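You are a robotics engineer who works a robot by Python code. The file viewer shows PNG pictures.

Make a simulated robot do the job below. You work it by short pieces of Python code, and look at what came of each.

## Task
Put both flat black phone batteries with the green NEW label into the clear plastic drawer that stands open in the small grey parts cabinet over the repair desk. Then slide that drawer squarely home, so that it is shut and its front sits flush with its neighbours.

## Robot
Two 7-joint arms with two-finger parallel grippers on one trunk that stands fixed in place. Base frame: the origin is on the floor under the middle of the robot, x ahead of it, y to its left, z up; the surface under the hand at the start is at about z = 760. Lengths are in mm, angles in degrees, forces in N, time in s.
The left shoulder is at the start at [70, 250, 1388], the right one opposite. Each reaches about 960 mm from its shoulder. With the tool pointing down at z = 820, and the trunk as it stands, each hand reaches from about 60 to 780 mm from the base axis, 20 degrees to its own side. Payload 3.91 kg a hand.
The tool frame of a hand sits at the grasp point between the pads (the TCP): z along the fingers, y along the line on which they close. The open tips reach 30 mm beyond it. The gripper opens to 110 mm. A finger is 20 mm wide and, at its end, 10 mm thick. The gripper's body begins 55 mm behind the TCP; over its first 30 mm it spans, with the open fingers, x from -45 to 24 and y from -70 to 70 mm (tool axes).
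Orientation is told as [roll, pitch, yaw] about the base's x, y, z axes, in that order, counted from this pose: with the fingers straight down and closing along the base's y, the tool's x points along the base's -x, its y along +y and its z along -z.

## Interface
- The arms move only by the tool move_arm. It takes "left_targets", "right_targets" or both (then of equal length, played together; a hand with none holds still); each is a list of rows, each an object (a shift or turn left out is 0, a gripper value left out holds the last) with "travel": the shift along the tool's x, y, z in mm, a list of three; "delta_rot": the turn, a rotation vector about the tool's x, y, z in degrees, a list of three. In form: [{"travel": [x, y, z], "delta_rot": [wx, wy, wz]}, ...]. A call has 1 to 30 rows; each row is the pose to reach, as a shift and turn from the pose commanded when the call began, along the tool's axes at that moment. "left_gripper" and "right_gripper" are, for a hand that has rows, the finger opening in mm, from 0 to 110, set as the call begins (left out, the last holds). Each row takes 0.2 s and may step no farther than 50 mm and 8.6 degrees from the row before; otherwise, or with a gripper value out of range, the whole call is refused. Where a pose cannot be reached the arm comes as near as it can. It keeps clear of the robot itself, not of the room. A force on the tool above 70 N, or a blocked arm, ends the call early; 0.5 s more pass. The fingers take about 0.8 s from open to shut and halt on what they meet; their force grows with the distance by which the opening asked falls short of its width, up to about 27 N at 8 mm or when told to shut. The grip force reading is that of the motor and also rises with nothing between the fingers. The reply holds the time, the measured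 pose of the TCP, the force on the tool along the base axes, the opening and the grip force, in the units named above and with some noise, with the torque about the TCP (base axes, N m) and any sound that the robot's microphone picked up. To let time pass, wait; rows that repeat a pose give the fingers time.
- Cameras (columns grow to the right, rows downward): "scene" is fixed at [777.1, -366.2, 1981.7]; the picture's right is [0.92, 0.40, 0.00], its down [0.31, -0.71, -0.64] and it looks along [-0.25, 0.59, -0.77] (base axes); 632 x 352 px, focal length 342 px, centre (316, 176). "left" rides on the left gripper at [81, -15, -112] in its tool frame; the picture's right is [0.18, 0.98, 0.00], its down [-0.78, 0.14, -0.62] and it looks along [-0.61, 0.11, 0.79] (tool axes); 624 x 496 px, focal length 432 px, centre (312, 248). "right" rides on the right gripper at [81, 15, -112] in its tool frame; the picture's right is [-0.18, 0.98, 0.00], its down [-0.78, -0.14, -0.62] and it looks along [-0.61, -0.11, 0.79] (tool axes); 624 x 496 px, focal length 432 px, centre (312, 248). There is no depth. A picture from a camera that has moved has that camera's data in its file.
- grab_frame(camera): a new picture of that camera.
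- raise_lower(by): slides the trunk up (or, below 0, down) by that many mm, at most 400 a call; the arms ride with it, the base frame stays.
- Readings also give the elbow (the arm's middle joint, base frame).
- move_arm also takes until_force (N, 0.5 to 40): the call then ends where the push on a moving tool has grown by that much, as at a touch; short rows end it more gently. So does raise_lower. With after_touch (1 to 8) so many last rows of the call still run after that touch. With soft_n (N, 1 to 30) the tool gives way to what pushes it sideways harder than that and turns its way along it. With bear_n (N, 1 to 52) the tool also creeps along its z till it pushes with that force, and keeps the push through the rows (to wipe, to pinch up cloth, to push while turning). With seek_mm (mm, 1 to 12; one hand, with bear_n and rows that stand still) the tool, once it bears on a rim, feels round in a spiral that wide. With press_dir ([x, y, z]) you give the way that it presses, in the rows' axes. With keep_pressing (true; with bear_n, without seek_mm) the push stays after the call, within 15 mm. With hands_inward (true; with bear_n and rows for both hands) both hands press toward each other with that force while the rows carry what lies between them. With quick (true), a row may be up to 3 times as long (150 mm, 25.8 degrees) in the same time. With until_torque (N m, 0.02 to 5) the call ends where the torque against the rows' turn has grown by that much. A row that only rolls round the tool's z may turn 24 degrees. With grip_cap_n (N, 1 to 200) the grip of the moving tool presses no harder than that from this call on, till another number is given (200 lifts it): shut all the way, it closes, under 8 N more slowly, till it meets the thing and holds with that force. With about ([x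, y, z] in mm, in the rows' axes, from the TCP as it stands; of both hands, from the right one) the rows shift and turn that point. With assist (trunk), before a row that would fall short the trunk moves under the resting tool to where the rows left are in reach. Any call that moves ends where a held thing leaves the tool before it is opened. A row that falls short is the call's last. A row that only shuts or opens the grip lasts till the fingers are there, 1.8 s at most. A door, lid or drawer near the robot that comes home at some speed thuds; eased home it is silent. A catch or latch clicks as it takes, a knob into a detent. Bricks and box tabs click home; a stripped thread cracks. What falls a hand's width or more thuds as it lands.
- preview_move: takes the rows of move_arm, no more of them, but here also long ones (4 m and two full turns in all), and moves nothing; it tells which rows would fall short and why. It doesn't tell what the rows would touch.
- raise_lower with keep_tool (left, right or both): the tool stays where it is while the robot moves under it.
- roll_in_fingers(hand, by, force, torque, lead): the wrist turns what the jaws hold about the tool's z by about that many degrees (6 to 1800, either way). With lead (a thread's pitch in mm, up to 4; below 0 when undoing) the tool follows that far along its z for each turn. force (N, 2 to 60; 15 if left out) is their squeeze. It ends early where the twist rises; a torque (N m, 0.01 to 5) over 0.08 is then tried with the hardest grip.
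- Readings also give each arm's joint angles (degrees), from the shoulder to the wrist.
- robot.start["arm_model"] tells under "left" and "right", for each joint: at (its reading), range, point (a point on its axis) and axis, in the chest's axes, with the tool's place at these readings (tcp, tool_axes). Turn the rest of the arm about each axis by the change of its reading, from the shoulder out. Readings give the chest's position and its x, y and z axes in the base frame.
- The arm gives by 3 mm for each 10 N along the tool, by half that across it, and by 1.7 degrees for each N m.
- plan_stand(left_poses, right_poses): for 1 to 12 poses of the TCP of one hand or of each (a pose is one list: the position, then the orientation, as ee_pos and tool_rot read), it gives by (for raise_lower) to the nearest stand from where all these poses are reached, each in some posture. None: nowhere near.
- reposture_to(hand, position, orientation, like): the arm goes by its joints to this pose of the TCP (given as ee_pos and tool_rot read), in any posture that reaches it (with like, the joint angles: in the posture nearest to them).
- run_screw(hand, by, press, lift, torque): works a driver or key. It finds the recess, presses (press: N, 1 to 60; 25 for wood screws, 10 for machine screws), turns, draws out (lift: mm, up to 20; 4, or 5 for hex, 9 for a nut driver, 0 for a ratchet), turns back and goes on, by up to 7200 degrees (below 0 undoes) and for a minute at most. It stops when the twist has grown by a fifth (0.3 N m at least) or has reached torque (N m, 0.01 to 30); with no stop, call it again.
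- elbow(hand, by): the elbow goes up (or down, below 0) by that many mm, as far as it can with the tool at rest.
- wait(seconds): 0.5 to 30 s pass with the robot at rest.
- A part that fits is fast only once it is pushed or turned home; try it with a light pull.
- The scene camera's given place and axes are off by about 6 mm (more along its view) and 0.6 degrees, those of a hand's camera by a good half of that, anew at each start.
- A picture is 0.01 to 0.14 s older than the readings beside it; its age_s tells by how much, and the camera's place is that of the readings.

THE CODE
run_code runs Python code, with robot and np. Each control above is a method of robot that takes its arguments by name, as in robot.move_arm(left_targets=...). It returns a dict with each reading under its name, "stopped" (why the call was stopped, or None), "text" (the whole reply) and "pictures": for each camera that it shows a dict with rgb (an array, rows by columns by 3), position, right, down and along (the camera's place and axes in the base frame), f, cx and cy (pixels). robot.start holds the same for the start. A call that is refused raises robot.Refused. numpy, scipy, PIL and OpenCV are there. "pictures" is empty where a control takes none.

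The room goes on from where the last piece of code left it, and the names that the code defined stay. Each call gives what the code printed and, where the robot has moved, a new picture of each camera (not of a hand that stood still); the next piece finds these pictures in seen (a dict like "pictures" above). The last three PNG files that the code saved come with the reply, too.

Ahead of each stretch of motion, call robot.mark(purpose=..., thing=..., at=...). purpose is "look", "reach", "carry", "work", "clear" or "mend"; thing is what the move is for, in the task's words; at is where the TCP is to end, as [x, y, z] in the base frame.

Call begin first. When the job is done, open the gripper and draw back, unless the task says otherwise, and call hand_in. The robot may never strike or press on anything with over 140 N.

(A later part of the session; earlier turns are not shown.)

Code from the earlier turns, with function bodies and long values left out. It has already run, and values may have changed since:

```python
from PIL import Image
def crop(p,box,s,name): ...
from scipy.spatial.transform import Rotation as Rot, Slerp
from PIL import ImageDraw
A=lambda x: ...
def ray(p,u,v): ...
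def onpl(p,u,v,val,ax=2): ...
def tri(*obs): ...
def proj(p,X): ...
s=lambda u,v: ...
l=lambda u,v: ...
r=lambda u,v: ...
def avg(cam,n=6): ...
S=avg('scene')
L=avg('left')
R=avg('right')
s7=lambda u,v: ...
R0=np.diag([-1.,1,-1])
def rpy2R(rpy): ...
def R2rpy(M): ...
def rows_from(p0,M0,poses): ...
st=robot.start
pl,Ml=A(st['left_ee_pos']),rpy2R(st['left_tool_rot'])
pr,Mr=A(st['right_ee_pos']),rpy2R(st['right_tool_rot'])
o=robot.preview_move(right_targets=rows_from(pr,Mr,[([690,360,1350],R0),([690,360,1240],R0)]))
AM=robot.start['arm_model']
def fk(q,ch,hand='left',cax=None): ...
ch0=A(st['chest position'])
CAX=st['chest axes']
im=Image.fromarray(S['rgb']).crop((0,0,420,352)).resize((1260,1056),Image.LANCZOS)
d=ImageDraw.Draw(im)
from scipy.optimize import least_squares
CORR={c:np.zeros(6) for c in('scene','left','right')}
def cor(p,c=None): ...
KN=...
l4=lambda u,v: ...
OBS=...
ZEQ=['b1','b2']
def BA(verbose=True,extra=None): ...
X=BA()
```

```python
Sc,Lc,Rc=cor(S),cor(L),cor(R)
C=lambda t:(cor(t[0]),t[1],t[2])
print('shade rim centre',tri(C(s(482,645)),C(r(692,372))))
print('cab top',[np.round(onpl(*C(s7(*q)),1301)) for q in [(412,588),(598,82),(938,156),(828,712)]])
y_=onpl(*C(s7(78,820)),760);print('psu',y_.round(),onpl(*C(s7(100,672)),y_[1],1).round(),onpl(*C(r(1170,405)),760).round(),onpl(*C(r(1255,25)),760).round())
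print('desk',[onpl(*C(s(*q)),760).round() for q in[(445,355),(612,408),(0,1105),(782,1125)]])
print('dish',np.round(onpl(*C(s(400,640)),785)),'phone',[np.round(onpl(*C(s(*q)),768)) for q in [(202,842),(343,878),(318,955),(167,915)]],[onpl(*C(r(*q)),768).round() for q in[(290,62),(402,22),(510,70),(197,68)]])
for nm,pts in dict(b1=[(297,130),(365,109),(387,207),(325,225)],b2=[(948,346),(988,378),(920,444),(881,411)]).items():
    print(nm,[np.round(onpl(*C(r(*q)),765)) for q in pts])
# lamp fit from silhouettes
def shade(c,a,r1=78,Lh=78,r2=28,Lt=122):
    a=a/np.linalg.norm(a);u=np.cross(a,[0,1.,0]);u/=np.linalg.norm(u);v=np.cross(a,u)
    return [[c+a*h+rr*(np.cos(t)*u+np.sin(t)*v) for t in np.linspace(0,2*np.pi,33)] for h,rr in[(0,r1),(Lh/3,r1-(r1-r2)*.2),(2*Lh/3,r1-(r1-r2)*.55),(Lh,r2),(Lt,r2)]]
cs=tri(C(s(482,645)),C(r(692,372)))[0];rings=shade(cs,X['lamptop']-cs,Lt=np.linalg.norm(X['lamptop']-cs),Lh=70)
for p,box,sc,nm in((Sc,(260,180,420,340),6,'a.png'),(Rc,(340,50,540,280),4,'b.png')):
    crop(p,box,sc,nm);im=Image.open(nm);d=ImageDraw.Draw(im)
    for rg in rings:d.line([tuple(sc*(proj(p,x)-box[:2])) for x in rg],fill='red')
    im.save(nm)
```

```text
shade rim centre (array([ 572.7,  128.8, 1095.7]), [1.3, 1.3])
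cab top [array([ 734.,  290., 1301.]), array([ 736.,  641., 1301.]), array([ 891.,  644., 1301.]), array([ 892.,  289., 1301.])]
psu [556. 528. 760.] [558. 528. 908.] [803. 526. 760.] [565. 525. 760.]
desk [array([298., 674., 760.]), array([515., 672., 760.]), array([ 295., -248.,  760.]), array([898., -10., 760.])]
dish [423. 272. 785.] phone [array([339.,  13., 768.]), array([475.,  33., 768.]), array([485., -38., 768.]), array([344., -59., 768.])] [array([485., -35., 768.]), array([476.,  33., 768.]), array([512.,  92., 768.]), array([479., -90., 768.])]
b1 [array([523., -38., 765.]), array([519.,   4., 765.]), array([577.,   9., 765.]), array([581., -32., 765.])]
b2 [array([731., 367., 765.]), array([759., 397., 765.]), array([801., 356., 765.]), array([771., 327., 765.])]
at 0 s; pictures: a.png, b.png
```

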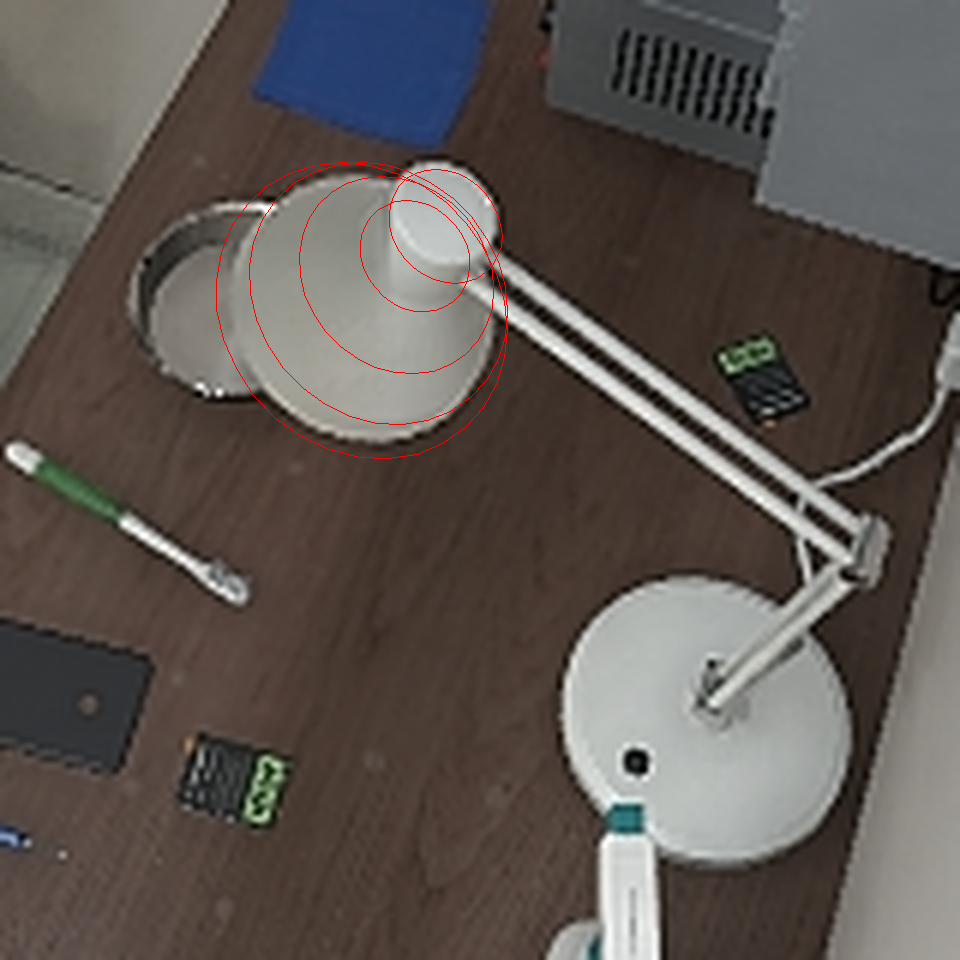

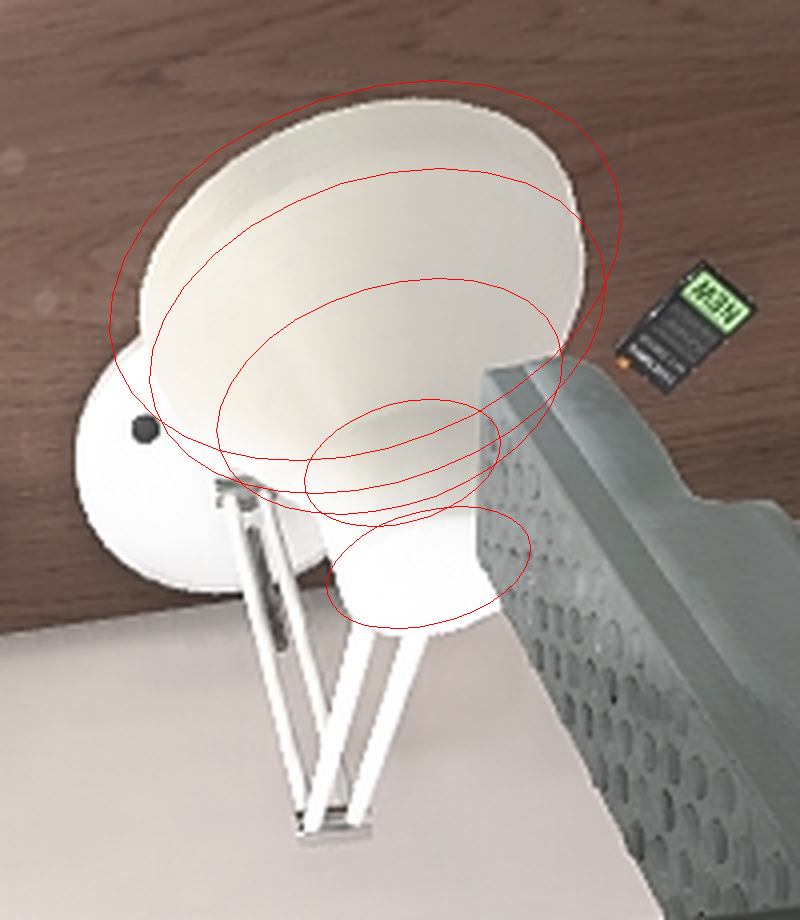

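```python
from scipy.spatial import cKDTree
ax_=(X['lamptop']-cs)/np.linalg.norm(X['lamptop']-cs)
lp=[x for rg in shade(cs-15*ax_,ax_,r1=72,Lh=85,Lt=128)+shade(cs,ax_,r1=72,Lh=70,Lt=95) for x in rg]
lp+=list(np.linspace([620,126,1180],[845,128,1040],30))+list(np.linspace([845,128,1040],[805,125,790],30))
LAMP=cKDTree(A(lp))
BOX=dict(cab=([734,287,1062],[895,644,1302]),knobs=([718,315,1100],[734,620,1215]),drawer=([613,297,1216],[734,403,1290]),psu=([540,524,760],[805,660,910]),wallL=([-500,672,0],[1000,800,2500]),wallB=([895,-900,0],[1000,800,2500]),desk=([295,-600,0],[900,672,760]),dish=([355,205,760],[490,340,790]),lbase=([725,45,760],[885,205,790]),spray=([745,-140,760],[830,-25,1040]))
def bd(Pn,b):
    lo,hi=A(b[0]),A(b[1]);q=np.maximum(lo-Pn,Pn-hi);return np.linalg.norm(np.maximum(q,0),axis=1)+np.minimum(q.max(1),0)
def spheres(q,ch,hand='left'):
    p,M,pts,axs=fk(q,ch,hand);o=[]
    for t in np.linspace(0,1,12):o.append((pts[1]+(pts[3]-pts[1])*t,62,'upper'))
    o.append((pts[3],75,'elbow'))
    for t in np.linspace(0,1,4):o.append((pts[3]+(pts[4]-pts[3])*t,60,'fore'))
    for t in np.linspace(0,1,12):o.append((pts[4]+(pts[5]-pts[4])*t,54-8*t,'fore'))
    o.append((pts[5],50,'wrist'))
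    for z in(-150,-120):o.append((p+M@A((0,0,z)),38,'flange'))
    for y in(-45,0,45):o.append((p+M@A((0,y,-78)),36,'body'))
    o.append((p+M@A((-28,0,-80)),30,'body'));o.append((p+M@A((81,-15,-112)),28,'cam'))
    return o
def clear(q,ch,skip=()):
    o=spheres(q,ch);Pn=A([x[0] for x in o]);rr=A([x[1] for x in o]);res={}
    ro=spheres(st['right_joint angles'],ch,'right');pR,MR,_,_=fk(st['right_joint angles'],ch,'right');ro+=[(pR+MR@A((0,y,10)),25,'f') for y in(-60,60)]
    D={k:bd(Pn,b)-rr for k,b in BOX.items()};D['lamp']=LAMP.query(Pn)[0]-rr
    D['rarm']=np.min([np.linalg.norm(Pn-x[0],axis=1)-x[1] for x in ro],0)-rr
    return sorted([(int(d.min()),k,o[d.argmin()][2]) for k,d in D.items() if k not in skip])[:2]
LIM=A(AM['left']['range'])
def ik(q,ch,p,M):
    q=A(q).copy()
    for it in range(60):
        p0,M0,pts,axs=fk(q,ch);e=np.r_[(A(p)-p0)/1000,.3*Rot.from_matrix(M@M0.T).as_rotvec()]
        if np.linalg.norm(e)<2e-4:break
        J=np.r_[np.cross(axs,(p0-pts)/1000).T,.3*axs.T]
        dq=J.T@np.linalg.solve(J@J.T+1e-4*np.eye(6),e);dq*=min(1,.1/np.abs(dq).max())
        q=np.clip(q+np.degrees(dq),LIM[:,0],LIM[:,1])
    return q,np.linalg.norm(e)*1000
def ori(tilt,yaw): return rpy2R([0,-tilt,yaw])
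def lin(p0,M0,p1,M1,step=45,ang=7.5):
    rv=Rot.from_matrix(M1@M0.T).as_rotvec();n=int(max(1,np.ceil(np.linalg.norm(A(p1)-p0)/step),np.ceil(np.degrees(np.linalg.norm(rv))/ang)))
    return [(A(p0)+(A(p1)-p0)*t,Rot.from_rotvec(rv*t).as_matrix()@M0) for t in np.arange(1,n+1)/n]
def sim(q,ch,wps,skip=()):
    p,M,_,_=fk(q,ch)
    for w in wps:
        worst=[]
        for pp,MM in lin(p,M,w[0],w[1],25,5):
            q,e=ik(q,ch,pp,MM);worst+=clear(q,ch,skip)
        p,M=A(w[0]),w[1]
        print(p.round(),'e%.0f'%e,q.round().astype(int),'elb',fk(q,ch)[2][3].round(),min(worst),clear(q,ch,skip))
    return q
def gp(c,tilt,yaw,h=0):
    M=ori(tilt,yaw);return (A(c)-30*M[:,2]+[0,0,h],M)
for dz in(-160,-220):
  for th in (20,):
    print(dz,th)
    q=sim(st['left_joint angles'],ch0,[([500,350,1440],ori(10,0))])
    ch=ch0+[0,0,dz]
    b2=[765,361,765];b1=[550,-14,765];dr=[690,350,1227]
    q=sim(q,ch,[([520,360,1000],ori(th,-15)),([620,370,860],ori(th,-40)),gp(b2,th,-44,30),gp(b2,th,-44),([620,370,850],ori(th,-40)),([520,360,1000],ori(th,-15)),([530,350,1340],ori(th,0)),gp(dr,th,0,100),gp(dr,th,0),gp(dr,th,0,100),([530,350,1340],ori(th,0)),([450,290,1000],ori(th,0)),([450,130,870],ori(th,0)),gp(b1,th,4,70),gp(b1,th,4)],skip=('desk',))
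```

```text
-160 20
[ 500.  350. 1440.] e0 [ 122   64  -92  110  -74  104 -132] elb [ 233.  603. 1491.] (-5, 'wallL', 'elbow') [(-5, 'wallL', 'elbow'), (186, 'rarm', 'body')]
[ 520.  360. 1000.] e0 [  96   74 -106  122 -105   64 -144] elb [ 195.  632. 1239.] (-34, 'wallL', 'elbow') [(-34, 'wallL', 'elbow'), (106, 'lamp', 'body')]
[620. 370. 860.] e74 [  89   58 -118   93  -90   41 -172] elb [ 294.  583. 1217.] (-30, 'wallL', 'elbow') [(14, 'wallL', 'elbow'), (62, 'psu', 'body')]
[758. 368. 823.] e211 [  67   40  -84   56  -89   56 -172] elb [ 365.  494. 1110.] (14, 'cab', 'wrist') [(14, 'cab', 'wrist'), (48, 'knobs', 'wrist')]
[758. 368. 793.] e224 [  64   38  -81   52  -90   55 -172] elb [ 366.  482. 1091.] (28, 'cab', 'wrist') [(43, 'cab', 'wrist'), (57, 'psu', 'body')]
[620. 370. 850.] e75 [  83   59 -111   92  -93   43 -172] elb [ 289.  585. 1197.] (12, 'wallL', 'elbow') [(12, 'wallL', 'elbow'), (61, 'psu', 'body')]
[ 520.  360. 1000.] e0 [ 109   73 -120  122 -104   60 -143] elb [ 199.  629. 1264.] (-31, 'wallL', 'elbow') [(-31, 'wallL', 'elbow'), (106, 'lamp', 'body')]
[ 530.  350. 1340.] e0 [ 136   61 -103  105  -75   96 -136] elb [ 219.  591. 1381.] (-32, 'wallL', 'elbow') [(6, 'wallL', 'elbow'), (128, 'drawer', 'body')]
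[ 680.  350. 1355.] e0 [ 128   44 -105   76  -77   91 -150] elb [ 309.  518. 1409.] (14, 'wallL', 'elbow') [(79, 'wallL', 'elbow'), (102, 'drawer', 'body')]
[ 680.  350. 1255.] e0 [ 122   50 -107   86  -82   82 -145] elb [ 305.  543. 1370.] (2, 'drawer', 'body') [(2, 'drawer', 'body'), (37, 'cab', 'body')]
[ 680.  350. 1355.] e0 [ 128   44 -105   76  -77   91 -150] elb [ 309.  518. 1409.] (27, 'drawer', 'body') [(79, 'wallL', 'elbow'), (102, 'drawer', 'body')]
[ 530.  350. 1340.] e0 [ 136   61 -103  105  -75   96 -136] elb [ 219.  591. 1381.] (6, 'wallL', 'elbow') [(6, 'wallL', 'elbow'), (128, 'drawer', 'body')]
[ 450.  290. 1000.] e0 [ 109   67 -122  137 -115   68 -106] elb [ 234.  614. 1276.] (-22, 'wallL', 'elbow') [(-16, 'wallL', 'elbow'), (84, 'lamp', 'body')]
[450. 130. 870.] e0 [  88   35 -121  126 -133   70  -75] elb [ 408.  464. 1207.] (-4, 'wallL', 'elbow') [(74, 'lamp', 'fore'), (120, 'dish', 'body')]
[540. -15. 863.] e0 [  85   13 -113  101 -121   71  -77] elb [ 462.  321. 1187.] (-27, 'lamp', 'fore') [(-27, 'lamp', 'fore'), (79, 'drawer', 'elbow')]
[540. -15. 793.] e0 [  79   11 -116   95 -127   66  -76] elb [ 457.  308. 1144.] (-22, 'lamp', 'fore') [(-6, 'lamp', 'fore'), (97, 'drawer', 'elbow')]
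-220 20
[ 500.  350. 1440.] e0 [ 122   64  -92  110  -74  104 -132] elb [ 233.  603. 1491.] (-5, 'wallL', 'elbow') [(-5, 'wallL', 'elbow'), (186, 'rarm', 'body')]
[ 520.  360. 1000.] e0 [ 102   75 -102  122  -99   71 -146] elb [ 190.  633. 1191.] (-35, 'wallL', 'elbow') [(-35, 'wallL', 'elbow'), (106, 'lamp', 'body')]
[620. 370. 860.] e73 [  91   62 -112   97  -90   50 -172] elb [ 275.  595. 1167.] (-33, 'wallL', 'elbow') [(1, 'wallL', 'elbow'), (62, 'psu', 'body')]
[758. 368. 823.] e192 [  72   43  -84   62  -89   61 -172] elb [ 362.  510. 1079.] (11, 'wallL', 'elbow') [(14, 'cab', 'wrist'), (48, 'knobs', 'wrist')]
[758. 368. 793.] e201 [  69   42  -83   59  -90   59 -172] elb [ 362.  503. 1061.] (28, 'cab', 'wrist') [(43, 'cab', 'wrist'), (57, 'psu', 'body')]
[620. 370. 850.] e73 [  85   62 -105   96  -92   52 -172] elb [ 272.  597. 1147.] (0, 'wallL', 'elbow') [(0, 'wallL', 'elbow'), (61, 'psu', 'body')]
[ 520.  360. 1000.] e0 [ 108   75 -109  122  -98   69 -146] elb [ 190.  632. 1202.] (-35, 'wallL', 'elbow') [(-35, 'wallL', 'elbow'), (106, 'lamp', 'body')]
[ 530.  350. 1340.] e0 [ 134   57  -94   98  -74  105 -138] elb [ 239.  576. 1332.] (-34, 'wallL', 'elbow') [(20, 'wallL', 'elbow'), (128, 'drawer', 'body')]
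[ 680.  350. 1355.] e0 [ 127   41  -96   67  -80  100 -153] elb [ 323.  497. 1359.] (29, 'wallL', 'elbow') [(99, 'wallL', 'elbow'), (102, 'drawer', 'body')]
[ 680.  350. 1255.] e0 [ 121   47  -98   81  -83   91 -147] elb [ 315.  533. 1314.] (2, 'drawer', 'body') [(2, 'drawer', 'body'), (37, 'cab', 'body')]
[ 680.  350. 1355.] e0 [ 127   41  -96   67  -80  100 -153] elb [ 323.  497. 1359.] (27, 'drawer', 'body') [(99, 'wallL', 'elbow'), (102, 'drawer', 'body')]
[ 530.  350. 1340.] e0 [ 134   57  -94   98  -74  105 -138] elb [ 239.  576. 1332.] (20, 'wallL', 'elbow') [(20, 'wallL', 'elbow'), (128, 'drawer', 'body')]
[ 450.  290. 1000.] e0 [ 109   70 -110  137 -105   76 -110] elb [ 220.  620. 1216.] (-23, 'wallL', 'elbow') [(-22, 'wallL', 'elbow'), (84, 'lamp', 'body')]
[450. 130. 870.] e0 [  91   37 -114  131 -126   75  -79] elb [ 398.  480. 1168.] (-12, 'wallL', 'elbow') [(77, 'lamp', 'fore'), (116, 'wallL', 'elbow')]
[540. -15. 863.] e0 [  88   15 -108  104 -117   76  -79] elb [ 461.  334. 1152.] (-21, 'lamp', 'fore') [(-21, 'lamp', 'fore'), (89, 'drawer', 'elbow')]
[540. -15. 793.] e0 [  82   13 -112  100 -123   72  -78] elb [ 459.  324. 1110.] (-11, 'lamp', 'fore') [(7, 'lamp', 'fore'), (111, 'drawer', 'elbow')]
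at 0 s; pictures: none, as the robot has not moved
```

```python
s5=lambda u,v:(Sc,170+u/5,v/5)
print('box corner',Ml.T@(onpl(*s5(1008,418),pl[0]+45,0)-pl), 'rail corner',Ml.T@(onpl(*s5(935,468),pl[0]+24,0)-pl),Ml.T@(onpl(*s5(826,443),pl[1]-65,1)-pl),'finger base',Ml.T@(onpl(*s5(863,503),pl[1]-70,1)-pl))
def swivel(q,ch):
    pts=fk(q,ch)[2];n=pts[5]-pts[1];n/=np.linalg.norm(n);o=np.cross([0,0,1.],n);o/=np.linalg.norm(o);u=np.cross(n,o);e=pts[3]-pts[1]
    return np.degrees(np.arctan2(e@u,e@o))
def iks(q,ch,p,M,sw):
    def f(x):
        p0,M0,_,_=fk(x,ch);return np.r_[p0-p,3*Rot.from_matrix(M@M0.T).as_rotvec(degrees=True),swivel(x,ch)-sw]
    o=least_squares(f,np.clip(q,LIM[:,0]+1,LIM[:,1]-1),bounds=(LIM[:,0],LIM[:,1]),max_nfev=25);return o.x,np.linalg.norm(o.fun)
keys={'b2 t15':gp(b2,-15,136),'b2 t25':gp(b2,-25,136),'b1 t15':gp(b1,-15,184),'b1 t25':gp(b1,-25,184),'dr t15':gp(dr,-15,180,100),'mid':(A([520,340,1100]),ori(-20,170))}
for dz in(-150,-230):
    ch=ch0+[0,0,dz];print('dz',dz)
    for k,(p,M) in keys.items():
        q=A([100,40,-100,80,-90,70,20.])
        for sw in(25,0,-25,-50):
            q,e=iks(q,ch,p,M,sw);print(' ',k,sw,'e%.0f'%e,q.round().astype(int),fk(q,ch)[2][3].round(),clear(q,ch,('drawer',) if k[:2]=='dr' else ()))
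```

```text
box corner [-44.87376793 -28.79838458 -72.31469315] rail corner [-23.89427071 -56.4789565  -60.50082394] [ 20.56056087 -65.11545001 -66.09119226] finger base [  1.42436946 -70.07878962 -45.08199355]
dz -150
  b2 t15 25 e0 [  77   33 -114   48  -66   48  -37] [ 404.  455. 1157.] [(31, 'cab', 'fore'), (54, 'knobs', 'fore')]
  b2 t15 0 e0 [ 66  35 -84  48 -90  58 -34] [ 381.  463. 1103.] [(35, 'cab', 'wrist'), (61, 'wallB', 'cam')]
  b2 t15 -25 e0 [  55   31  -55   48 -112   68  -37] [ 363.  446. 1049.] [(35, 'cab', 'wrist'), (61, 'wallB', 'cam')]
  b2 t15 -50 e0 [  48   24  -29   48 -133   77  -42] [ 355.  407. 1005.] [(35, 'cab', 'wrist'), (61, 'wallB', 'cam')]
  b2 t25 25 e0 [  76   38 -113   53  -59   38  -44] [ 386.  483. 1155.] [(53, 'cab', 'wrist'), (62, 'desk', 'body')]
  b2 t25 0 e0 [ 63  39 -82  53 -85  49 -39] [ 358.  490. 1096.] [(53, 'cab', 'wrist'), (62, 'desk', 'body')]
  b2 t25 -25 e0 [  50   35  -52   53 -106   60  -40] [ 337.  469. 1036.] [(53, 'cab', 'wrist'), (57, 'psu', 'fore')]
  b2 t25 -50 e0 [  43   27  -25   53 -126   71  -45] [328. 425. 988.] [(53, 'cab', 'wrist'), (58, 'psu', 'fore')]
  b1 t15 25 e0 [  85    6 -126   92 -115   56  103] [ 467.  279. 1197.] [(-35, 'lamp', 'fore'), (73, 'desk', 'body')]
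  b1 t15 0 e0 [  70   14 -105   92 -127   72   93] [ 437.  327. 1099.] [(20, 'lamp', 'fore'), (73, 'desk', 'body')]
  b1 t15 -25 e0 [  52   15  -82   92 -141   85   80] [ 381.  334. 1001.] [(73, 'desk', 'body'), (81, 'lamp', 'fore')]
  b1 t15 -50 e0 [  35    9  -60   92 -158   95   64] [309. 298. 922.] [(64, 'dish', 'elbow'), (73, 'desk', 'body')]
  b1 t25 25 e0 [  84    5 -128   96 -129   61  116] [ 467.  273. 1190.] [(-22, 'lamp', 'fore'), (62, 'desk', 'body')]
  b1 t25 0 e0 [  69   14 -107   96 -140   74  101] [ 434.  327. 1091.] [(34, 'lamp', 'fore'), (62, 'desk', 'body')]
  b1 t25 -25 e0 [  50   15  -85   96 -153   85   85] [372. 339. 992.] [(62, 'desk', 'body'), (104, 'lamp', 'fore')]
  b1 t25 -50 e6 [  37   12  -67   95 -164   90   70] [312. 318. 928.] [(64, 'desk', 'body'), (69, 'dish', 'elbow')]
  dr t15 25 e0 [ 139   38 -128   72  -60   84   24] [ 294.  484. 1476.] [(111, 'cab', 'body'), (112, 'wallL', 'elbow')]
  dr t15 0 e0 [121  43 -96  72 -80  99  29] [ 331.  511. 1398.] [(86, 'wallL', 'elbow'), (111, 'cab', 'body')]
  dr t15 -25 e0 [ 103   41  -63   72 -100  114   29] [ 375.  498. 1319.] [(98, 'wallL', 'elbow'), (111, 'cab', 'body')]
  dr t15 -50 e20 [  98   40  -54   74 -105  115   28] [ 382.  496. 1295.] [(101, 'wallL', 'elbow'), (109, 'cab', 'body')]
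  mid 25 e2 [ 143   62 -147  123  -89   57   44] [ 204.  598. 1389.] [(0, 'wallL', 'elbow'), (24, 'drawer', 'cam')]
  mid 0 e0 [ 99  72 -94 123 -98  77  42] [ 209.  626. 1262.] [(-29, 'wallL', 'elbow'), (25, 'drawer', 'cam')]
  mid -25 e0 [  49   62  -34  123 -109   99   37] [ 229.  600. 1124.] [(-3, 'wallL', 'elbow'), (25, 'drawer', 'cam')]
  mid -50 e6 [  37   47  -13  124 -119  115   29] [ 252.  541. 1031.] [(26, 'drawer', 'cam'), (56, 'wallL', 'elbow')]
dz -230
  b2 t15 25 e0 [  87   37 -117   57  -67   51  -32] [ 397.  481. 1132.] [(33, 'cab', 'fore'), (58, 'knobs', 'fore')]
  b2 t15 0 e0 [ 72  40 -86  57 -90  64 -29] [ 376.  492. 1064.] [(35, 'cab', 'wrist'), (61, 'wallB', 'cam')]
  b2 t15 -25 e0 [  59   36  -55   57 -111   76  -31] [361. 472. 996.] [(35, 'cab', 'wrist'), (52, 'psu', 'fore')]
  b2 t15 -50 e0 [  50   27  -28   57 -132   86  -38] [356. 426. 941.] [(35, 'cab', 'wrist'), (58, 'psu', 'fore')]
  b2 t25 25 e0 [  86   42 -117   62  -61   41  -37] [ 377.  507. 1130.] [(53, 'cab', 'wrist'), (62, 'desk', 'body')]
  b2 t25 0 e0 [ 69  44 -84  62 -86  54 -32] [ 351.  517. 1057.] [(53, 'cab', 'wrist'), (54, 'psu', 'fore')]
  b2 t25 -25 e0 [  54   40  -52   62 -106   67  -33] [335. 495. 984.] [(31, 'psu', 'fore'), (53, 'cab', 'wrist')]
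  b2 t25 -50 e0 [  45   30  -25   62 -126   79  -39] [330. 444. 924.] [(38, 'psu', 'fore'), (53, 'cab', 'wrist')]
  b1 t15 25 e0 [  93    9 -122   98 -109   60  102] [ 467.  297. 1171.] [(-28, 'lamp', 'fore'), (73, 'desk', 'body')]
  b1 t15 0 e0 [  76   16 -101   98 -121   78   93] [ 448.  340. 1061.] [(35, 'lamp', 'fore'), (73, 'desk', 'body')]
  b1 t15 -25 e0 [  57   15  -79   98 -136   93   81] [400. 340. 951.] [(73, 'desk', 'body'), (85, 'dish', 'elbow')]
  b1 t15 -50 e0 [  40    9  -58   98 -154  105   65] [333. 295. 861.] [(0, 'dish', 'elbow'), (26, 'desk', 'elbow')]
  b1 t25 25 e0 [  92    8 -123  103 -123   65  113] [ 468.  290. 1166.] [(-20, 'lamp', 'fore'), (62, 'desk', 'body')]
  b1 t25 0 e0 [  75   15 -103  103 -134   80  100] [ 446.  339. 1053.] [(48, 'lamp', 'fore'), (62, 'desk', 'body')]
  b1 t25 -25 e0 [  55   16  -81  103 -148   93   85] [392. 343. 941.] [(62, 'desk', 'body'), (75, 'dish', 'elbow')]
  b1 t25 -50 e1 [  38   10  -61  103 -164  101   67] [322. 306. 853.] [(-3, 'dish', 'elbow'), (17, 'desk', 'elbow')]
  dr t15 25 e0 [ 141   32 -127   60  -57   93   19] [ 298.  452. 1420.] [(111, 'cab', 'body'), (135, 'wallB', 'cam')]
  dr t15 0 e0 [127  37 -97  60 -78 105  24] [ 335.  476. 1359.] [(111, 'cab', 'body'), (121, 'wallL', 'elbow')]
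  dr t15 -25 e4 [114  36 -70  61 -96 115  25] [ 371.  472. 1305.] [(111, 'cab', 'body'), (125, 'wallL', 'elbow')]
  dr t15 -50 e26 [ 110   37  -63   63 -100  115   25] [ 377.  476. 1285.] [(108, 'cab', 'body'), (121, 'wallL', 'elbow')]
  mid 25 e3 [ 153   59 -147  121  -77   62   38] [ 181.  589. 1344.] [(7, 'wallL', 'elbow'), (24, 'drawer', 'cam')]
  mid 0 e0 [ 117   70 -102  121  -88   82   41] [ 208.  621. 1227.] [(-24, 'wallL', 'elbow'), (25, 'drawer', 'cam')]
  mid -25 e0 [ 66  63 -41 121 -99 104  39] [ 253.  602. 1096.] [(-4, 'wallL', 'elbow'), (25, 'drawer', 'cam')]
  mid -50 e12 [  53   53  -22  121 -106  115   36] [ 277.  568. 1030.] [(26, 'drawer', 'cam'), (28, 'wallL', 'elbow')]
at 0 s; pictures: none, as the robot has not moved
```

```python
print('wall corner',onpl(*C(s7(1000,8)),893,0).round(),onpl(*C(s7(945,125)),893,0).round(),'floor line',onpl(*C(s(285,610)),0).round(),onpl(*C(s(175,570)),0).round())
from scipy.interpolate import PchipInterpolator, CubicSpline
def spline(wps,step=42,ang=7.5,ease=True):
    # wps: (x,y,z,tilt,yaw) -> list of (p,M)
    W=A(wps);dd=np.maximum(np.linalg.norm(np.diff(W[:,:3],axis=0),axis=1)/step,np.linalg.norm(np.diff(W[:,3:],axis=0),axis=1)/ang)
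    t=np.r_[0,np.cumsum(dd)];f=PchipInterpolator(t,W);tt=np.linspace(0,t[-1],600);V=f(tt)
    u=np.r_[0,np.cumsum(np.maximum(np.linalg.norm(np.diff(V[:,:3],axis=0),axis=1)/step,np.linalg.norm(np.diff(V[:,3:],axis=0),axis=1)/ang))]
    n=int(np.ceil(u[-1]+(1.3 if ease else 0)));w=np.ones(n)
    if ease and n>=3:w[0]=.55;w[-1]=.4;w[-2]=.75
    uu=np.cumsum(w)/w.sum()*u[-1]
    return [(v[:3],ori(v[3],v[4])) for v in f(np.interp(uu,u,tt))]
def check(path,ch,q,sws=(0,-20),skip=('desk',),full=False):
    for sw in sws:
        qq=A(q);worst={};em=0
        for i,(p,M) in enumerate(path):
            qq,e=iks(qq,ch,p,M,sw);em=max(em,e)
            cl=clear(qq,ch,skip)
            if full:print(i,p.round(),qq.round().astype(int),cl)
            for d,k,part in cl:
                if k not in worst or d<worst[k][0]:worst[k]=(d,part,i)
        print('sw',sw,'n',len(path),'err %.0f'%em,sorted(worst.items(),key=lambda x:x[1][0])[:4])
    return qq
ch=ch0+[0,0,-160]
check(spline([(599.5,250.4,1506,0,0),(500,245,1420,15,0)]),ch0,st['left_joint angles'],(0,-15))
check(spline([(500,245,1260,15,0),(440,200,1120,15,1),(430,110,970,15,3),(490,5,880,15,4),(530,-14,850,15,4)]),ch,st['left_joint angles'],(10,0,-15,-30))
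```

```text
wall corner [ 893.  671. 1364.] [ 893.  688. 1288.] floor line [-12. 666.   0.] [-228.  665.    0.]
sw 0 n 5 err 0 [('wallL', (32, 'elbow', 4)), ('rarm', (85, 'body', 4))]
sw -15 n 5 err 6 [('wallL', (43, 'elbow', 4)), ('rarm', (85, 'body', 4))]
sw 10 n 15 err 0 [('lamp', (-25, 'fore', 14)), ('wallL', (28, 'elbow', 1)), ('rarm', (62, 'wrist', 4)), ('drawer', (85, 'elbow', 12))]
sw 0 n 15 err 0 [('lamp', (-5, 'fore', 14)), ('wallL', (25, 'elbow', 1)), ('rarm', (62, 'wrist', 4)), ('drawer', (112, 'elbow', 11))]
sw -15 n 15 err 0 [('lamp', (27, 'fore', 13)), ('wallL', (38, 'elbow', 1)), ('rarm', (62, 'wrist', 4)), ('psu', (171, 'elbow', 11))]
sw -30 n 15 err 8 [('lamp', (34, 'body', 6)), ('wallL', (52, 'elbow', 0)), ('rarm', (64, 'wrist', 4)), ('dish', (128, 'elbow', 13))]
at 0 s; pictures: none, as the robot has not moved
```

```python
BOX['wallL'][0][1]=667
CMD=[pl.copy(),Ml.copy()];LOG=[]
def rep(o):
    global last;last=o;LOG.append(o)
    q=o['left_joint angles'];c=A(o['chest position'])
    print('t',o['time'],'stop',o['stopped'],'pos',o['left_ee_pos'],'rot',o['left_tool_rot'],'F',o['left_contact_force'],'w',o['left_grip_width'],o['left_gripper_force'])
    print('   q',q,'elb',o['left_elbow'],'sw %.0f'%swivel(q,c),'chest',c,clear(q,c,('desk',)))
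    return o
def go(path,grip=None,**kw):
    rows=rows_from(CMD[0],CMD[1],path)
    if grip is not None:kw['left_gripper']=grip
    o=robot.move_arm(left_targets=rows,**kw)
    if o['stopped']:CMD[:]=[A(o['left_ee_pos']),rpy2R(o['left_tool_rot'])];print(o['text'])
    else:CMD[:]=[A(path[-1][0]),path[-1][1]]
    return rep(o)
def pv(path):
    t=robot.preview_move(left_targets=rows_from(CMD[0],CMD[1],path))['text'];print(len(path),t);return t.startswith('every')
path=spline([(599.5,250.4,1505.9,0,0),(515,245,1420,18,0)])
if pv(path):
    robot.mark(purpose='reach',thing='phone battery with the green NEW label, by the phone',at=[540,-14,792])
    o=go(path,70);print(o['text'],list(o['pictures']))
```

```text
5 every row is in reach
t 2.2 stop None pos [511.9, 245.7, 1421.0] rot [0.0, -17.7, 0.1] F [0.3, -0.5, 0.8] w 70.0 0.0
   q [124.4, 54.2, -95.7, 117.2, -78.2, 92.6, -117.2] elb [276.9, 559.5, 1528.6] sw 4 chest [   5.6    2.  1388.6] [(28, 'wallL', 'elbow'), (86, 'rarm', 'body')]
time: 2.2
left_ee_pos: [511.9, 245.7, 1421.0]
left_tool_rot: [0.0, -17.7, 0.1]
left_contact_force: [0.3, -0.5, 0.8]
left_moment: [-0.03, -0.02, -0.01]
left_grip_width: 70.0
left_gripper_force: 0.0
left_joint angles: [124.4, 54.2, -95.7, 117.2, -78.2, 92.6, -117.2]
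left_elbow: [276.9, 559.5, 1528.6]
right_ee_pos: [423.6, 7.8, 1505.8]
right_tool_rot: [-0.1, 0.1, 0.1]
right_contact_force: [-0.1, 0.1, -0.4]
right_moment: [0.0, -0.01, -0.03]
right_grip_width: 110.0
right_gripper_force: 0.0
right_joint angles: [111.1, 13.8, -65.3, 99.0, -62.9, 114.1, -84.4]
right_elbow: [434.6, -326.0, 1539.0]
left joints allow a turn about the tool's z of: [50.0, -290.0]
trunk travel left (down, up): [-823.0, 117.0]
chest position: [5.6, 2.0, 1388.6]
chest axes: [[1.0, 0.0001, -0.0036], [-0.0001, 1.0, -0.0011], [0.0036, 0.0011, 1.0]] []
at 2 s; pictures: scene, left
```

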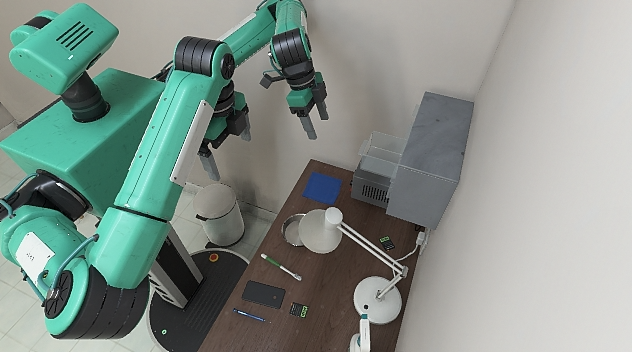

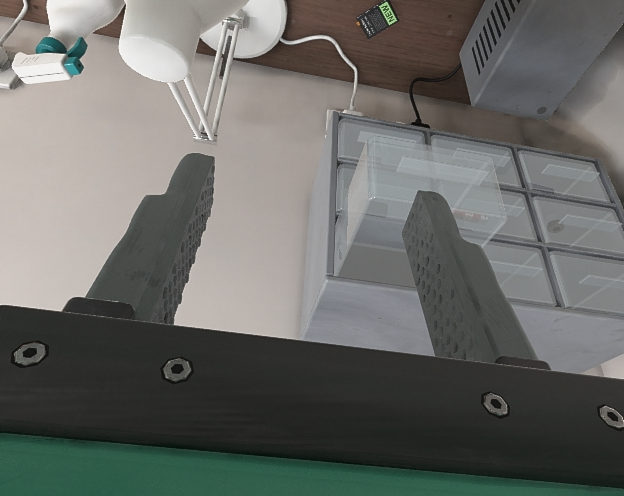

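```python
L2=avg('left',4);L2['cam']='left'
print('start sw',swivel(st['left_joint angles'],ch0))
q=A(st['left_joint angles']);off=fk(q,ch0)[0]-pl
for p,M in path:q,e=ik(q,ch0,p+off,M)
print(q.round(1),swivel(q,ch0),last['left_joint angles'])
def simp(path,q,ch,skip=('desk',),every=2):
    q=A(q)
    for i,(p,M) in enumerate(path):
        q,e=ik(q,ch,p,M)
        if i%every==0 or i==len(path)-1:print(i,p.round(),'e%.0f'%e,q.round().astype(int),'sw %.0f'%swivel(q,ch),clear(q,ch,skip))
    return q
simp(spline([(515,245,1260,18,0),(440,200,1120,18,1),(420,110,970,18,3),(480,5,860,18,4),(530,-14,830,18,4)]),last['left_joint angles'],ch)
crop(L2,(310,100,540,320),5,'a.png')
```

```text
start sw 1.4381015923151028
[ 121.    54.4  -91.6  116.8  -79.    94.6 -117.2] 1.3584583063890607 [124.4, 54.2, -95.7, 117.2, -78.2, 92.6, -117.2]
0 [ 502.  241. 1242.] e0 [ 123   55  -97  120  -80   91 -115] sw 5 [(24, 'wallL', 'elbow'), (82, 'rarm', 'body')]
2 [ 459.  221. 1173.] e0 [ 119   56 -100  131  -86   86 -105] sw 7 [(20, 'wallL', 'elbow'), (78, 'rarm', 'wrist')]
4 [ 436.  191. 1099.] e0 [ 112   51 -105  138  -96   81  -93] sw 11 [(40, 'wallL', 'elbow'), (66, 'rarm', 'wrist')]
6 [ 424.  150. 1027.] e0 [ 104   42 -109  138 -108   78  -80] sw 14 [(46, 'lamp', 'body'), (85, 'wallL', 'elbow')]
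8 [421. 102. 960.] e0 [  96   32 -113  134 -118   78  -70] sw 14 [(72, 'lamp', 'body'), (123, 'drawer', 'elbow')]
10 [444.  46. 903.] e0 [  89   22 -114  123 -122   76  -67] sw 13 [(41, 'lamp', 'fore'), (90, 'drawer', 'elbow')]
12 [490.  -1. 852.] e0 [  84   14 -115  108 -123   72  -71] sw 13 [(0, 'lamp', 'fore'), (82, 'drawer', 'elbow')]
14 [530. -14. 830.] e0 [  82   12 -115   99 -122   68  -77] sw 13 [(-18, 'lamp', 'fore'), (84, 'drawer', 'elbow')]
at 2 s; pictures: a.png
```

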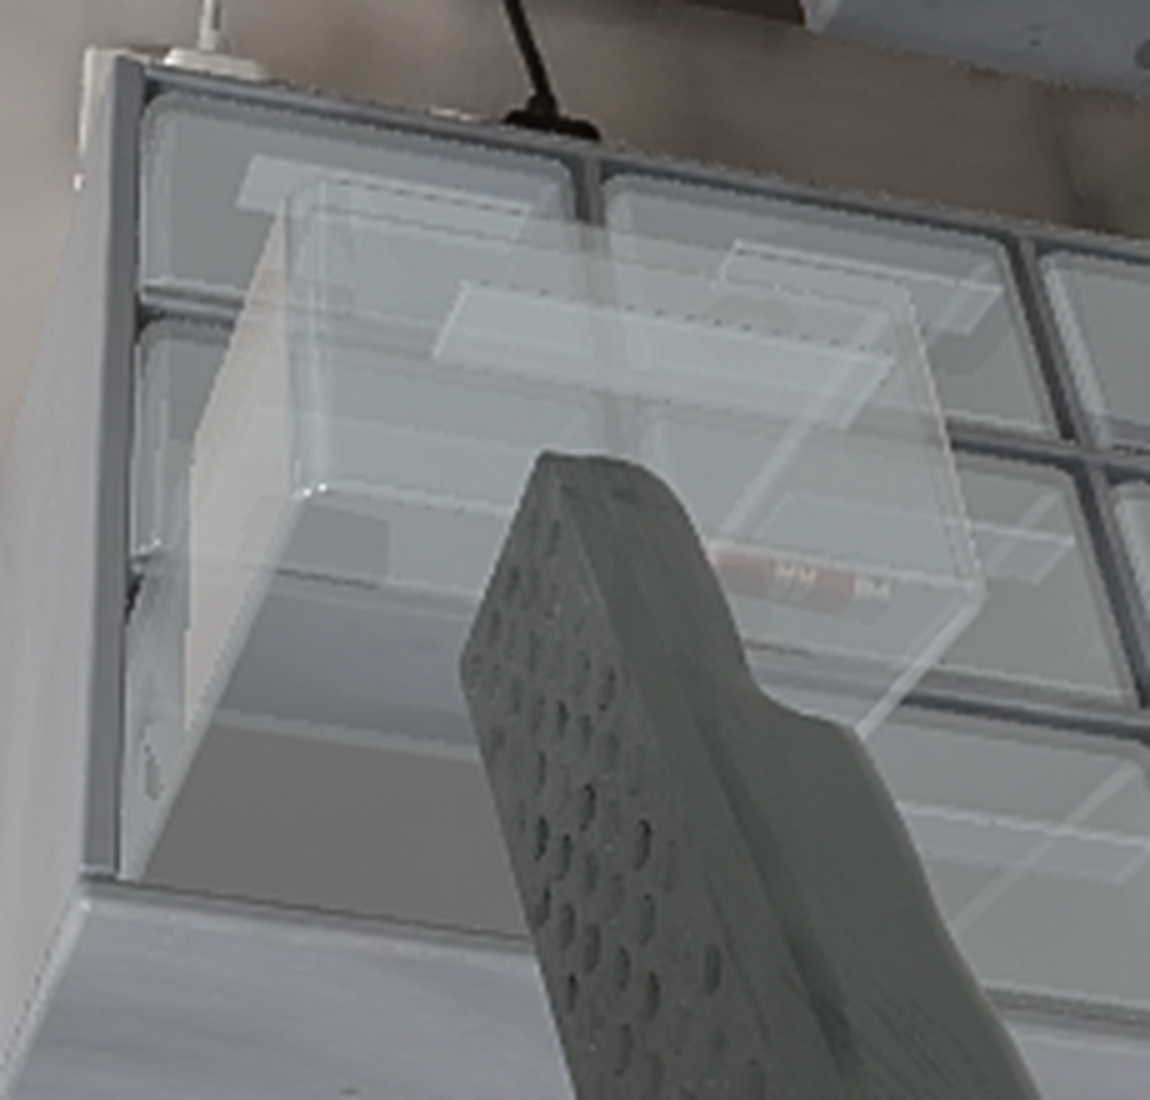

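```python
o=rep(robot.raise_lower(by=-160));CMD[0]=CMD[0]+[0,0,-160]
o=rep(robot.elbow(hand='left',by=-150));print(o['text'])
L3=avg('left',4);L3['cam']='left'
crop(L3,(300,0,624,260),4,'a.png')
```

```text
t 4.7 stop None pos [512.1, 245.3, 1262.5] rot [0.0, -17.7, 0.0] F [0.1, -0.1, -0.2] w 70.0 0.1
   q [124.9, 54.0, -96.2, 117.0, -77.9, 92.4, -117.4] elb [277.8, 561.0, 1369.4] sw 4 chest [4.2000e+00 4.0000e-01 1.2272e+03] [(31, 'wallL', 'elbow'), (86, 'rarm', 'body')]
t 6.1 stop None pos [513.2, 244.8, 1260.0] rot [-0.1, -17.7, 0.1] F [0.3, 0.8, -0.4] w 70.0 0.1
   q [93.0, 49.3, -56.9, 117.1, -89.1, 113.6, -114.8] elb [342.2, 543.0, 1252.8] sw -20 chest [   6.1    1.6 1228.3] [(49, 'wallL', 'elbow'), (86, 'rarm', 'body')]
time: 6.1
left_ee_pos: [513.2, 244.8, 1260.0]
left_tool_rot: [-0.1, -17.7, 0.1]
left_contact_force: [0.3, 0.8, -0.4]
left_moment: [0.0, 0.0, 0.04]
left_grip_width: 70.0
left_gripper_force: 0.1
left_joint angles: [93.0, 49.3, -56.9, 117.1, -89.1, 113.6, -114.8]
left_elbow: [342.2, 543.0, 1252.8]
left hand out of reach, approached as far as the arm can: row 1
right_ee_pos: [425.1, 8.2, 1345.9]
right_tool_rot: [-0.1, 0.1, 0.1]
right_contact_force: [-0.9, -0.5, 0.4]
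right_moment: [-0.06, 0.03, -0.02]
right_grip_width: 110.0
right_gripper_force: 0.0
right_joint angles: [111.1, 13.8, -65.2, 98.9, -62.9, 114.2, -84.4]
right_elbow: [432.5, -326.3, 1379.0]
trunk travel left (down, up): [-663.0, 277.0]
chest position: [6.1, 1.6, 1228.3]
chest axes: [[1.0, 0.0001, -0.0043], [-0.0001, 1.0, -0.001], [0.0043, 0.001, 1.0]]
at 6 s; pictures: scene, right, left, a.png
```

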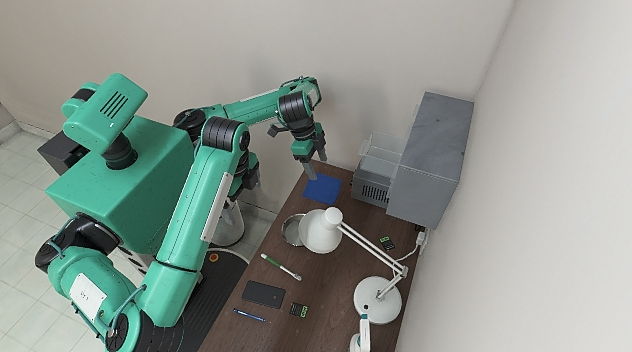

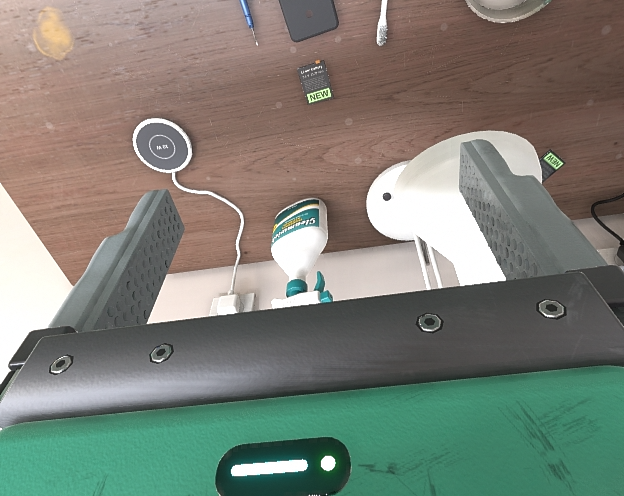

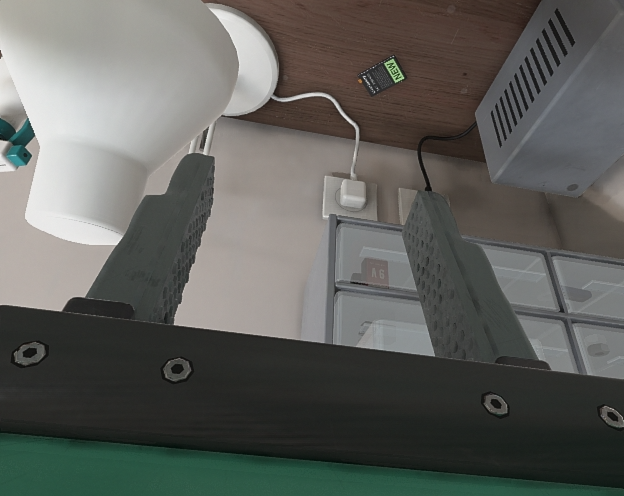

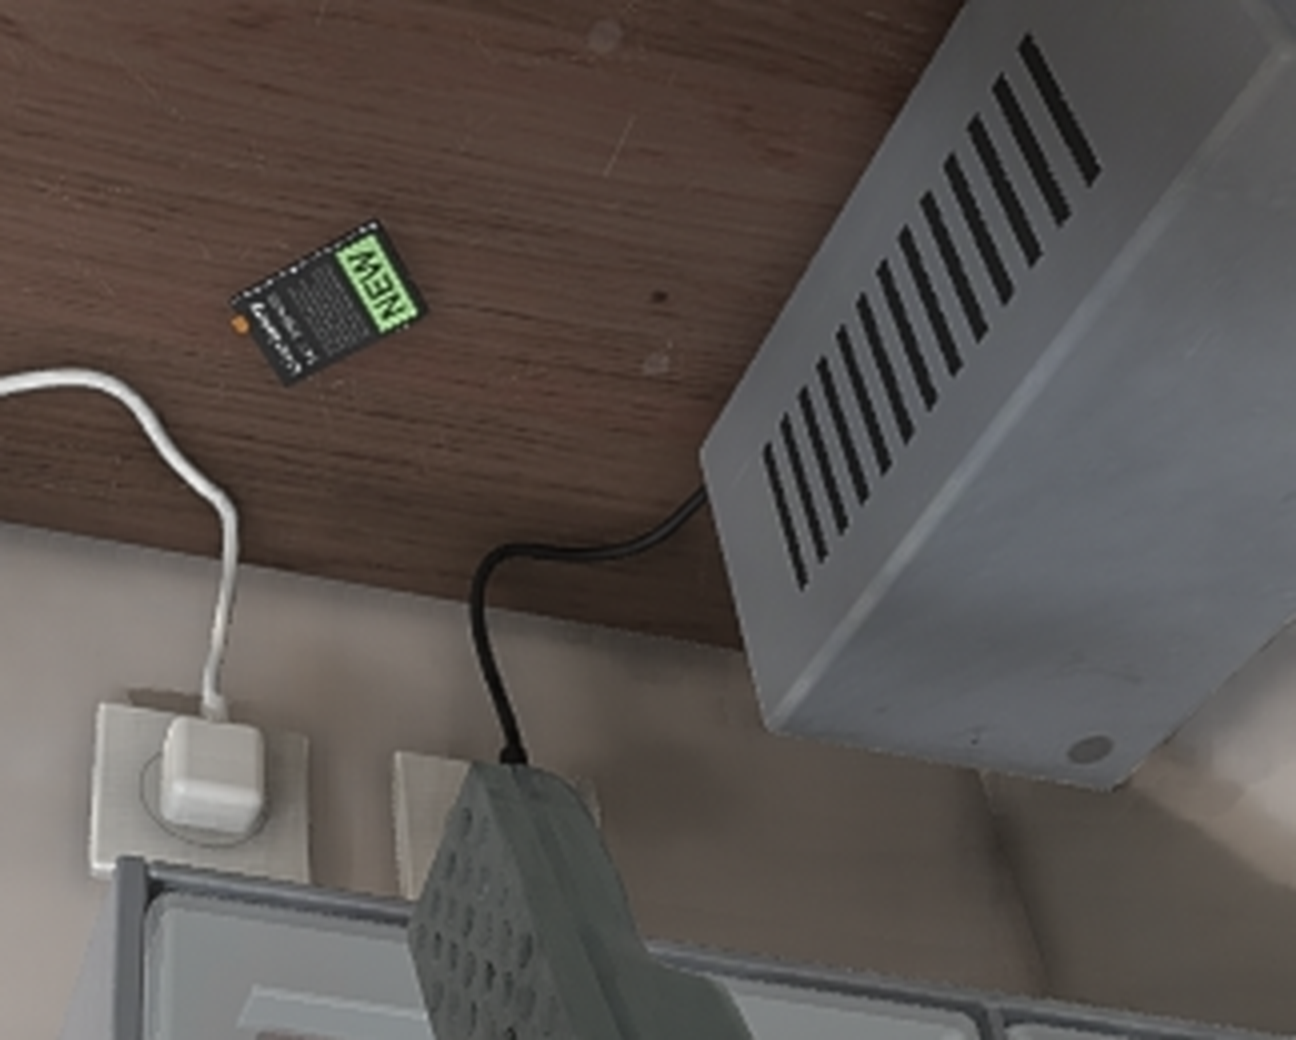

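```python
R2=avg('right',4);R2['cam']='right'
import cv2
def green(p,box):
    a=p['rgb'][box[1]:box[3],box[0]:box[2]].astype(float)
    g=cv2.resize(a[...,1]-(a[...,0]+a[...,2])/2,None,fx=8,fy=8,interpolation=cv2.INTER_CUBIC)
    ys,xs=np.nonzero(g>g.max()*.45);h=cv2.convexHull(np.c_[xs,ys].astype(np.int32));m=cv2.moments(h)
    return (p,box[0]+(m['m10']/m['m00']+.5)/8,box[1]+(m['m01']/m['m00']+.5)/8)
l2=lambda u,v:(L2,310+u/5,100+v/5);l3=lambda u,v:(L3,300+u/4,v/4)
OBS['g2']=[green(S,(372,230,400,255)),green(R,(490,108,535,155)),green(L2,(350,0,405,45)),green(L3,(350,45,415,100))]
OBS['g1']=[green(S,(285,298,312,322)),green(R,(295,30,335,80)),green(R2,(292,55,340,110))]
OBS['b2']+=[l3(330,304)];OBS['b2tab']+=[l3(240,324)];OBS['cabB']+=[l2(115,56),l3(118,857)];OBS['cabT']+=[l2(80,897)]
OBS['drN']+=[l2(300,490)];OBS['drF']+=[l2(990,590)]
OBS['spot']=[r(1114,329),l(481,153),l3(659,296)]
OBS['psuspot']=[l(804,380),l3(1090,750)]
OBS['tabN']=[l(408,148),l2(465,283)];OBS['tabF']=[l(686,203),l2(897,357)];OBS['tabN0']=[l(388,216),l2(432,357)]
OBS['drNb']=[l(290,160),l2(288,180)];OBS['drFb']=[l(672,222),l2(908,280)]
OBS['button']+=[(R2,387.3,197.2)]
ZEQ[:]=['b1','b2','g1','g2']
X=BA()
crop(R2,(280,40,360,120),10,'a.png')
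ch=A(last['chest position'])
path=spline([(515,245,1260,18,0),(445,215,1120,18,1),(420,130,970,18,3),(445,55,895,18,4)])
q=simp(path,last['left_joint angles'],ch);simp(spline([(445,55,895,18,4),(490,-2,850,18,4),(530,-14,825,18,4)]),q,ch,every=1);pv(path)
```

```text
{'scene': [-4.54, -3.15, -7.0, 0.54, 0.07, 0.71], 'left': [-1.31, -5.62, 9.94, 0.24, 0.03, 0.01], 'right': [-3.09, 1.58, -5.14, 0.3, 0.04, -0.24]} 20.776223884249067
b1 [547.3 -11.4 765.4] [0.5, 0.2]
b2 [763.1 363.8 765.4] [0.4, 0.2, 0.7, 0.3]
b2tab [777.3 334.1 766.7] [0.1, 0.3, 0.3, 0.1]
b1tab [516.9  -3.  768.2] [0.5, 0.2]
button [762.2  83.7 786.2] [0.3, 0.6, 0.1, 0.7]
cabT [ 735.2  289.1 1297.4] [0.8, 0.6, 0.4]
cabB [ 735.7  289.3 1061.7] [0.7, 0.3, 0.5, 0.5]
drN [ 628.3  298.7 1289.9] [0.5, 0.4, 0.5]
drF [ 626.8  402.4 1289.8] [0.6, 0.1, 0.0]
lamptop [ 612.7  127.6 1196. ] [2.4, 1.9, 0.9]
spray [ 768.4  -33.6 1021.8] [0.4, 0.7, 0.5]
plug [ 871.9 -229.4  906.5] [0.7, 0.6]
g2 [752.  378.3 765.4] [0.4, 0.2, 0.3, 0.1]
g1 [567.8  -8.5 765.4] [0.5, 0.1, 0.3]
spot [736.6 478.2 764.2] [0.1, 0.0, 0.1]
psuspot [771.1 622.2 922.6] [0.1, 0.1]
tabN [ 611.8  319.1 1260.9] [0.4, 0.4]
tabF [ 612.3  385.5 1260.4] [0.4, 0.4]
tabN0 [ 627.4  319.4 1260.4] [0.6, 0.6]
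drNb [ 629.5  299.4 1224. ] [0.4, 0.3]
drFb [ 626.   400.5 1226.5] [2.6, 1.3]
[[-0.7, 0.4], [0.2, -0.9], [0.4, 0.7], [0.1, -0.2], [-0.0, 0.5], [0.3, -0.6], [0.8, 0.6], [-0.6, -2.3], [-0.6, 0.1], [0.4, -0.6], [0.6, 0.7], [0.3, 0.1]]
0 [ 503.  243. 1241.] e0 [  90   51  -58  120  -90  112 -114] sw -19 [(42, 'wallL', 'elbow'), (85, 'rarm', 'body')]
2 [ 463.  229. 1169.] e0 [  84   54  -60  131  -94  107 -106] sw -16 [(29, 'wallL', 'elbow'), (88, 'rarm', 'wrist')]
4 [ 439.  205. 1093.] e0 [  76   53  -66  138 -104  103  -99] sw -13 [(35, 'wallL', 'elbow'), (67, 'lamp', 'body')]
6 [ 424.  166. 1021.] e0 [  69   47  -74  139 -117  101  -92] sw -13 [(49, 'lamp', 'body'), (64, 'wallL', 'elbow')]
8 [421. 117. 954.] e0 [  64   38  -81  134 -128  100  -86] sw -15 [(74, 'lamp', 'body'), (110, 'wallL', 'elbow')]
10 [439.  67. 905.] e0 [  61   30  -85  125 -135   98  -85] sw -17 [(71, 'lamp', 'fore'), (158, 'psu', 'elbow')]
11 [445.  55. 895.] e0 [  60   28  -86  123 -136   97  -85] sw -17 [(69, 'lamp', 'fore'), (157, 'psu', 'elbow')]
0 [452.  39. 885.] e0 [  60   25  -87  120 -136   96  -85] sw -18 [(65, 'lamp', 'fore'), (158, 'psu', 'elbow')]
1 [470.  13. 867.] e0 [  59   22  -87  114 -137   94  -87] sw -19 [(61, 'lamp', 'fore'), (164, 'psu', 'elbow')]
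2 [495.  -4. 846.] e0 [  59   19  -88  107 -138   91  -89] sw -19 [(59, 'lamp', 'fore'), (168, 'dish', 'elbow')]
3 [517. -12. 832.] e0 [  59   17  -88  102 -138   88  -91] sw -18 [(58, 'lamp', 'fore'), (165, 'dish', 'elbow')]
4 [530. -14. 825.] e0 [  59   17  -88   99 -138   87  -93] sw -18 [(58, 'lamp', 'fore'), (165, 'dish', 'elbow')]
12 every row is in reach
at 6 s; pictures: scene, a.png
```

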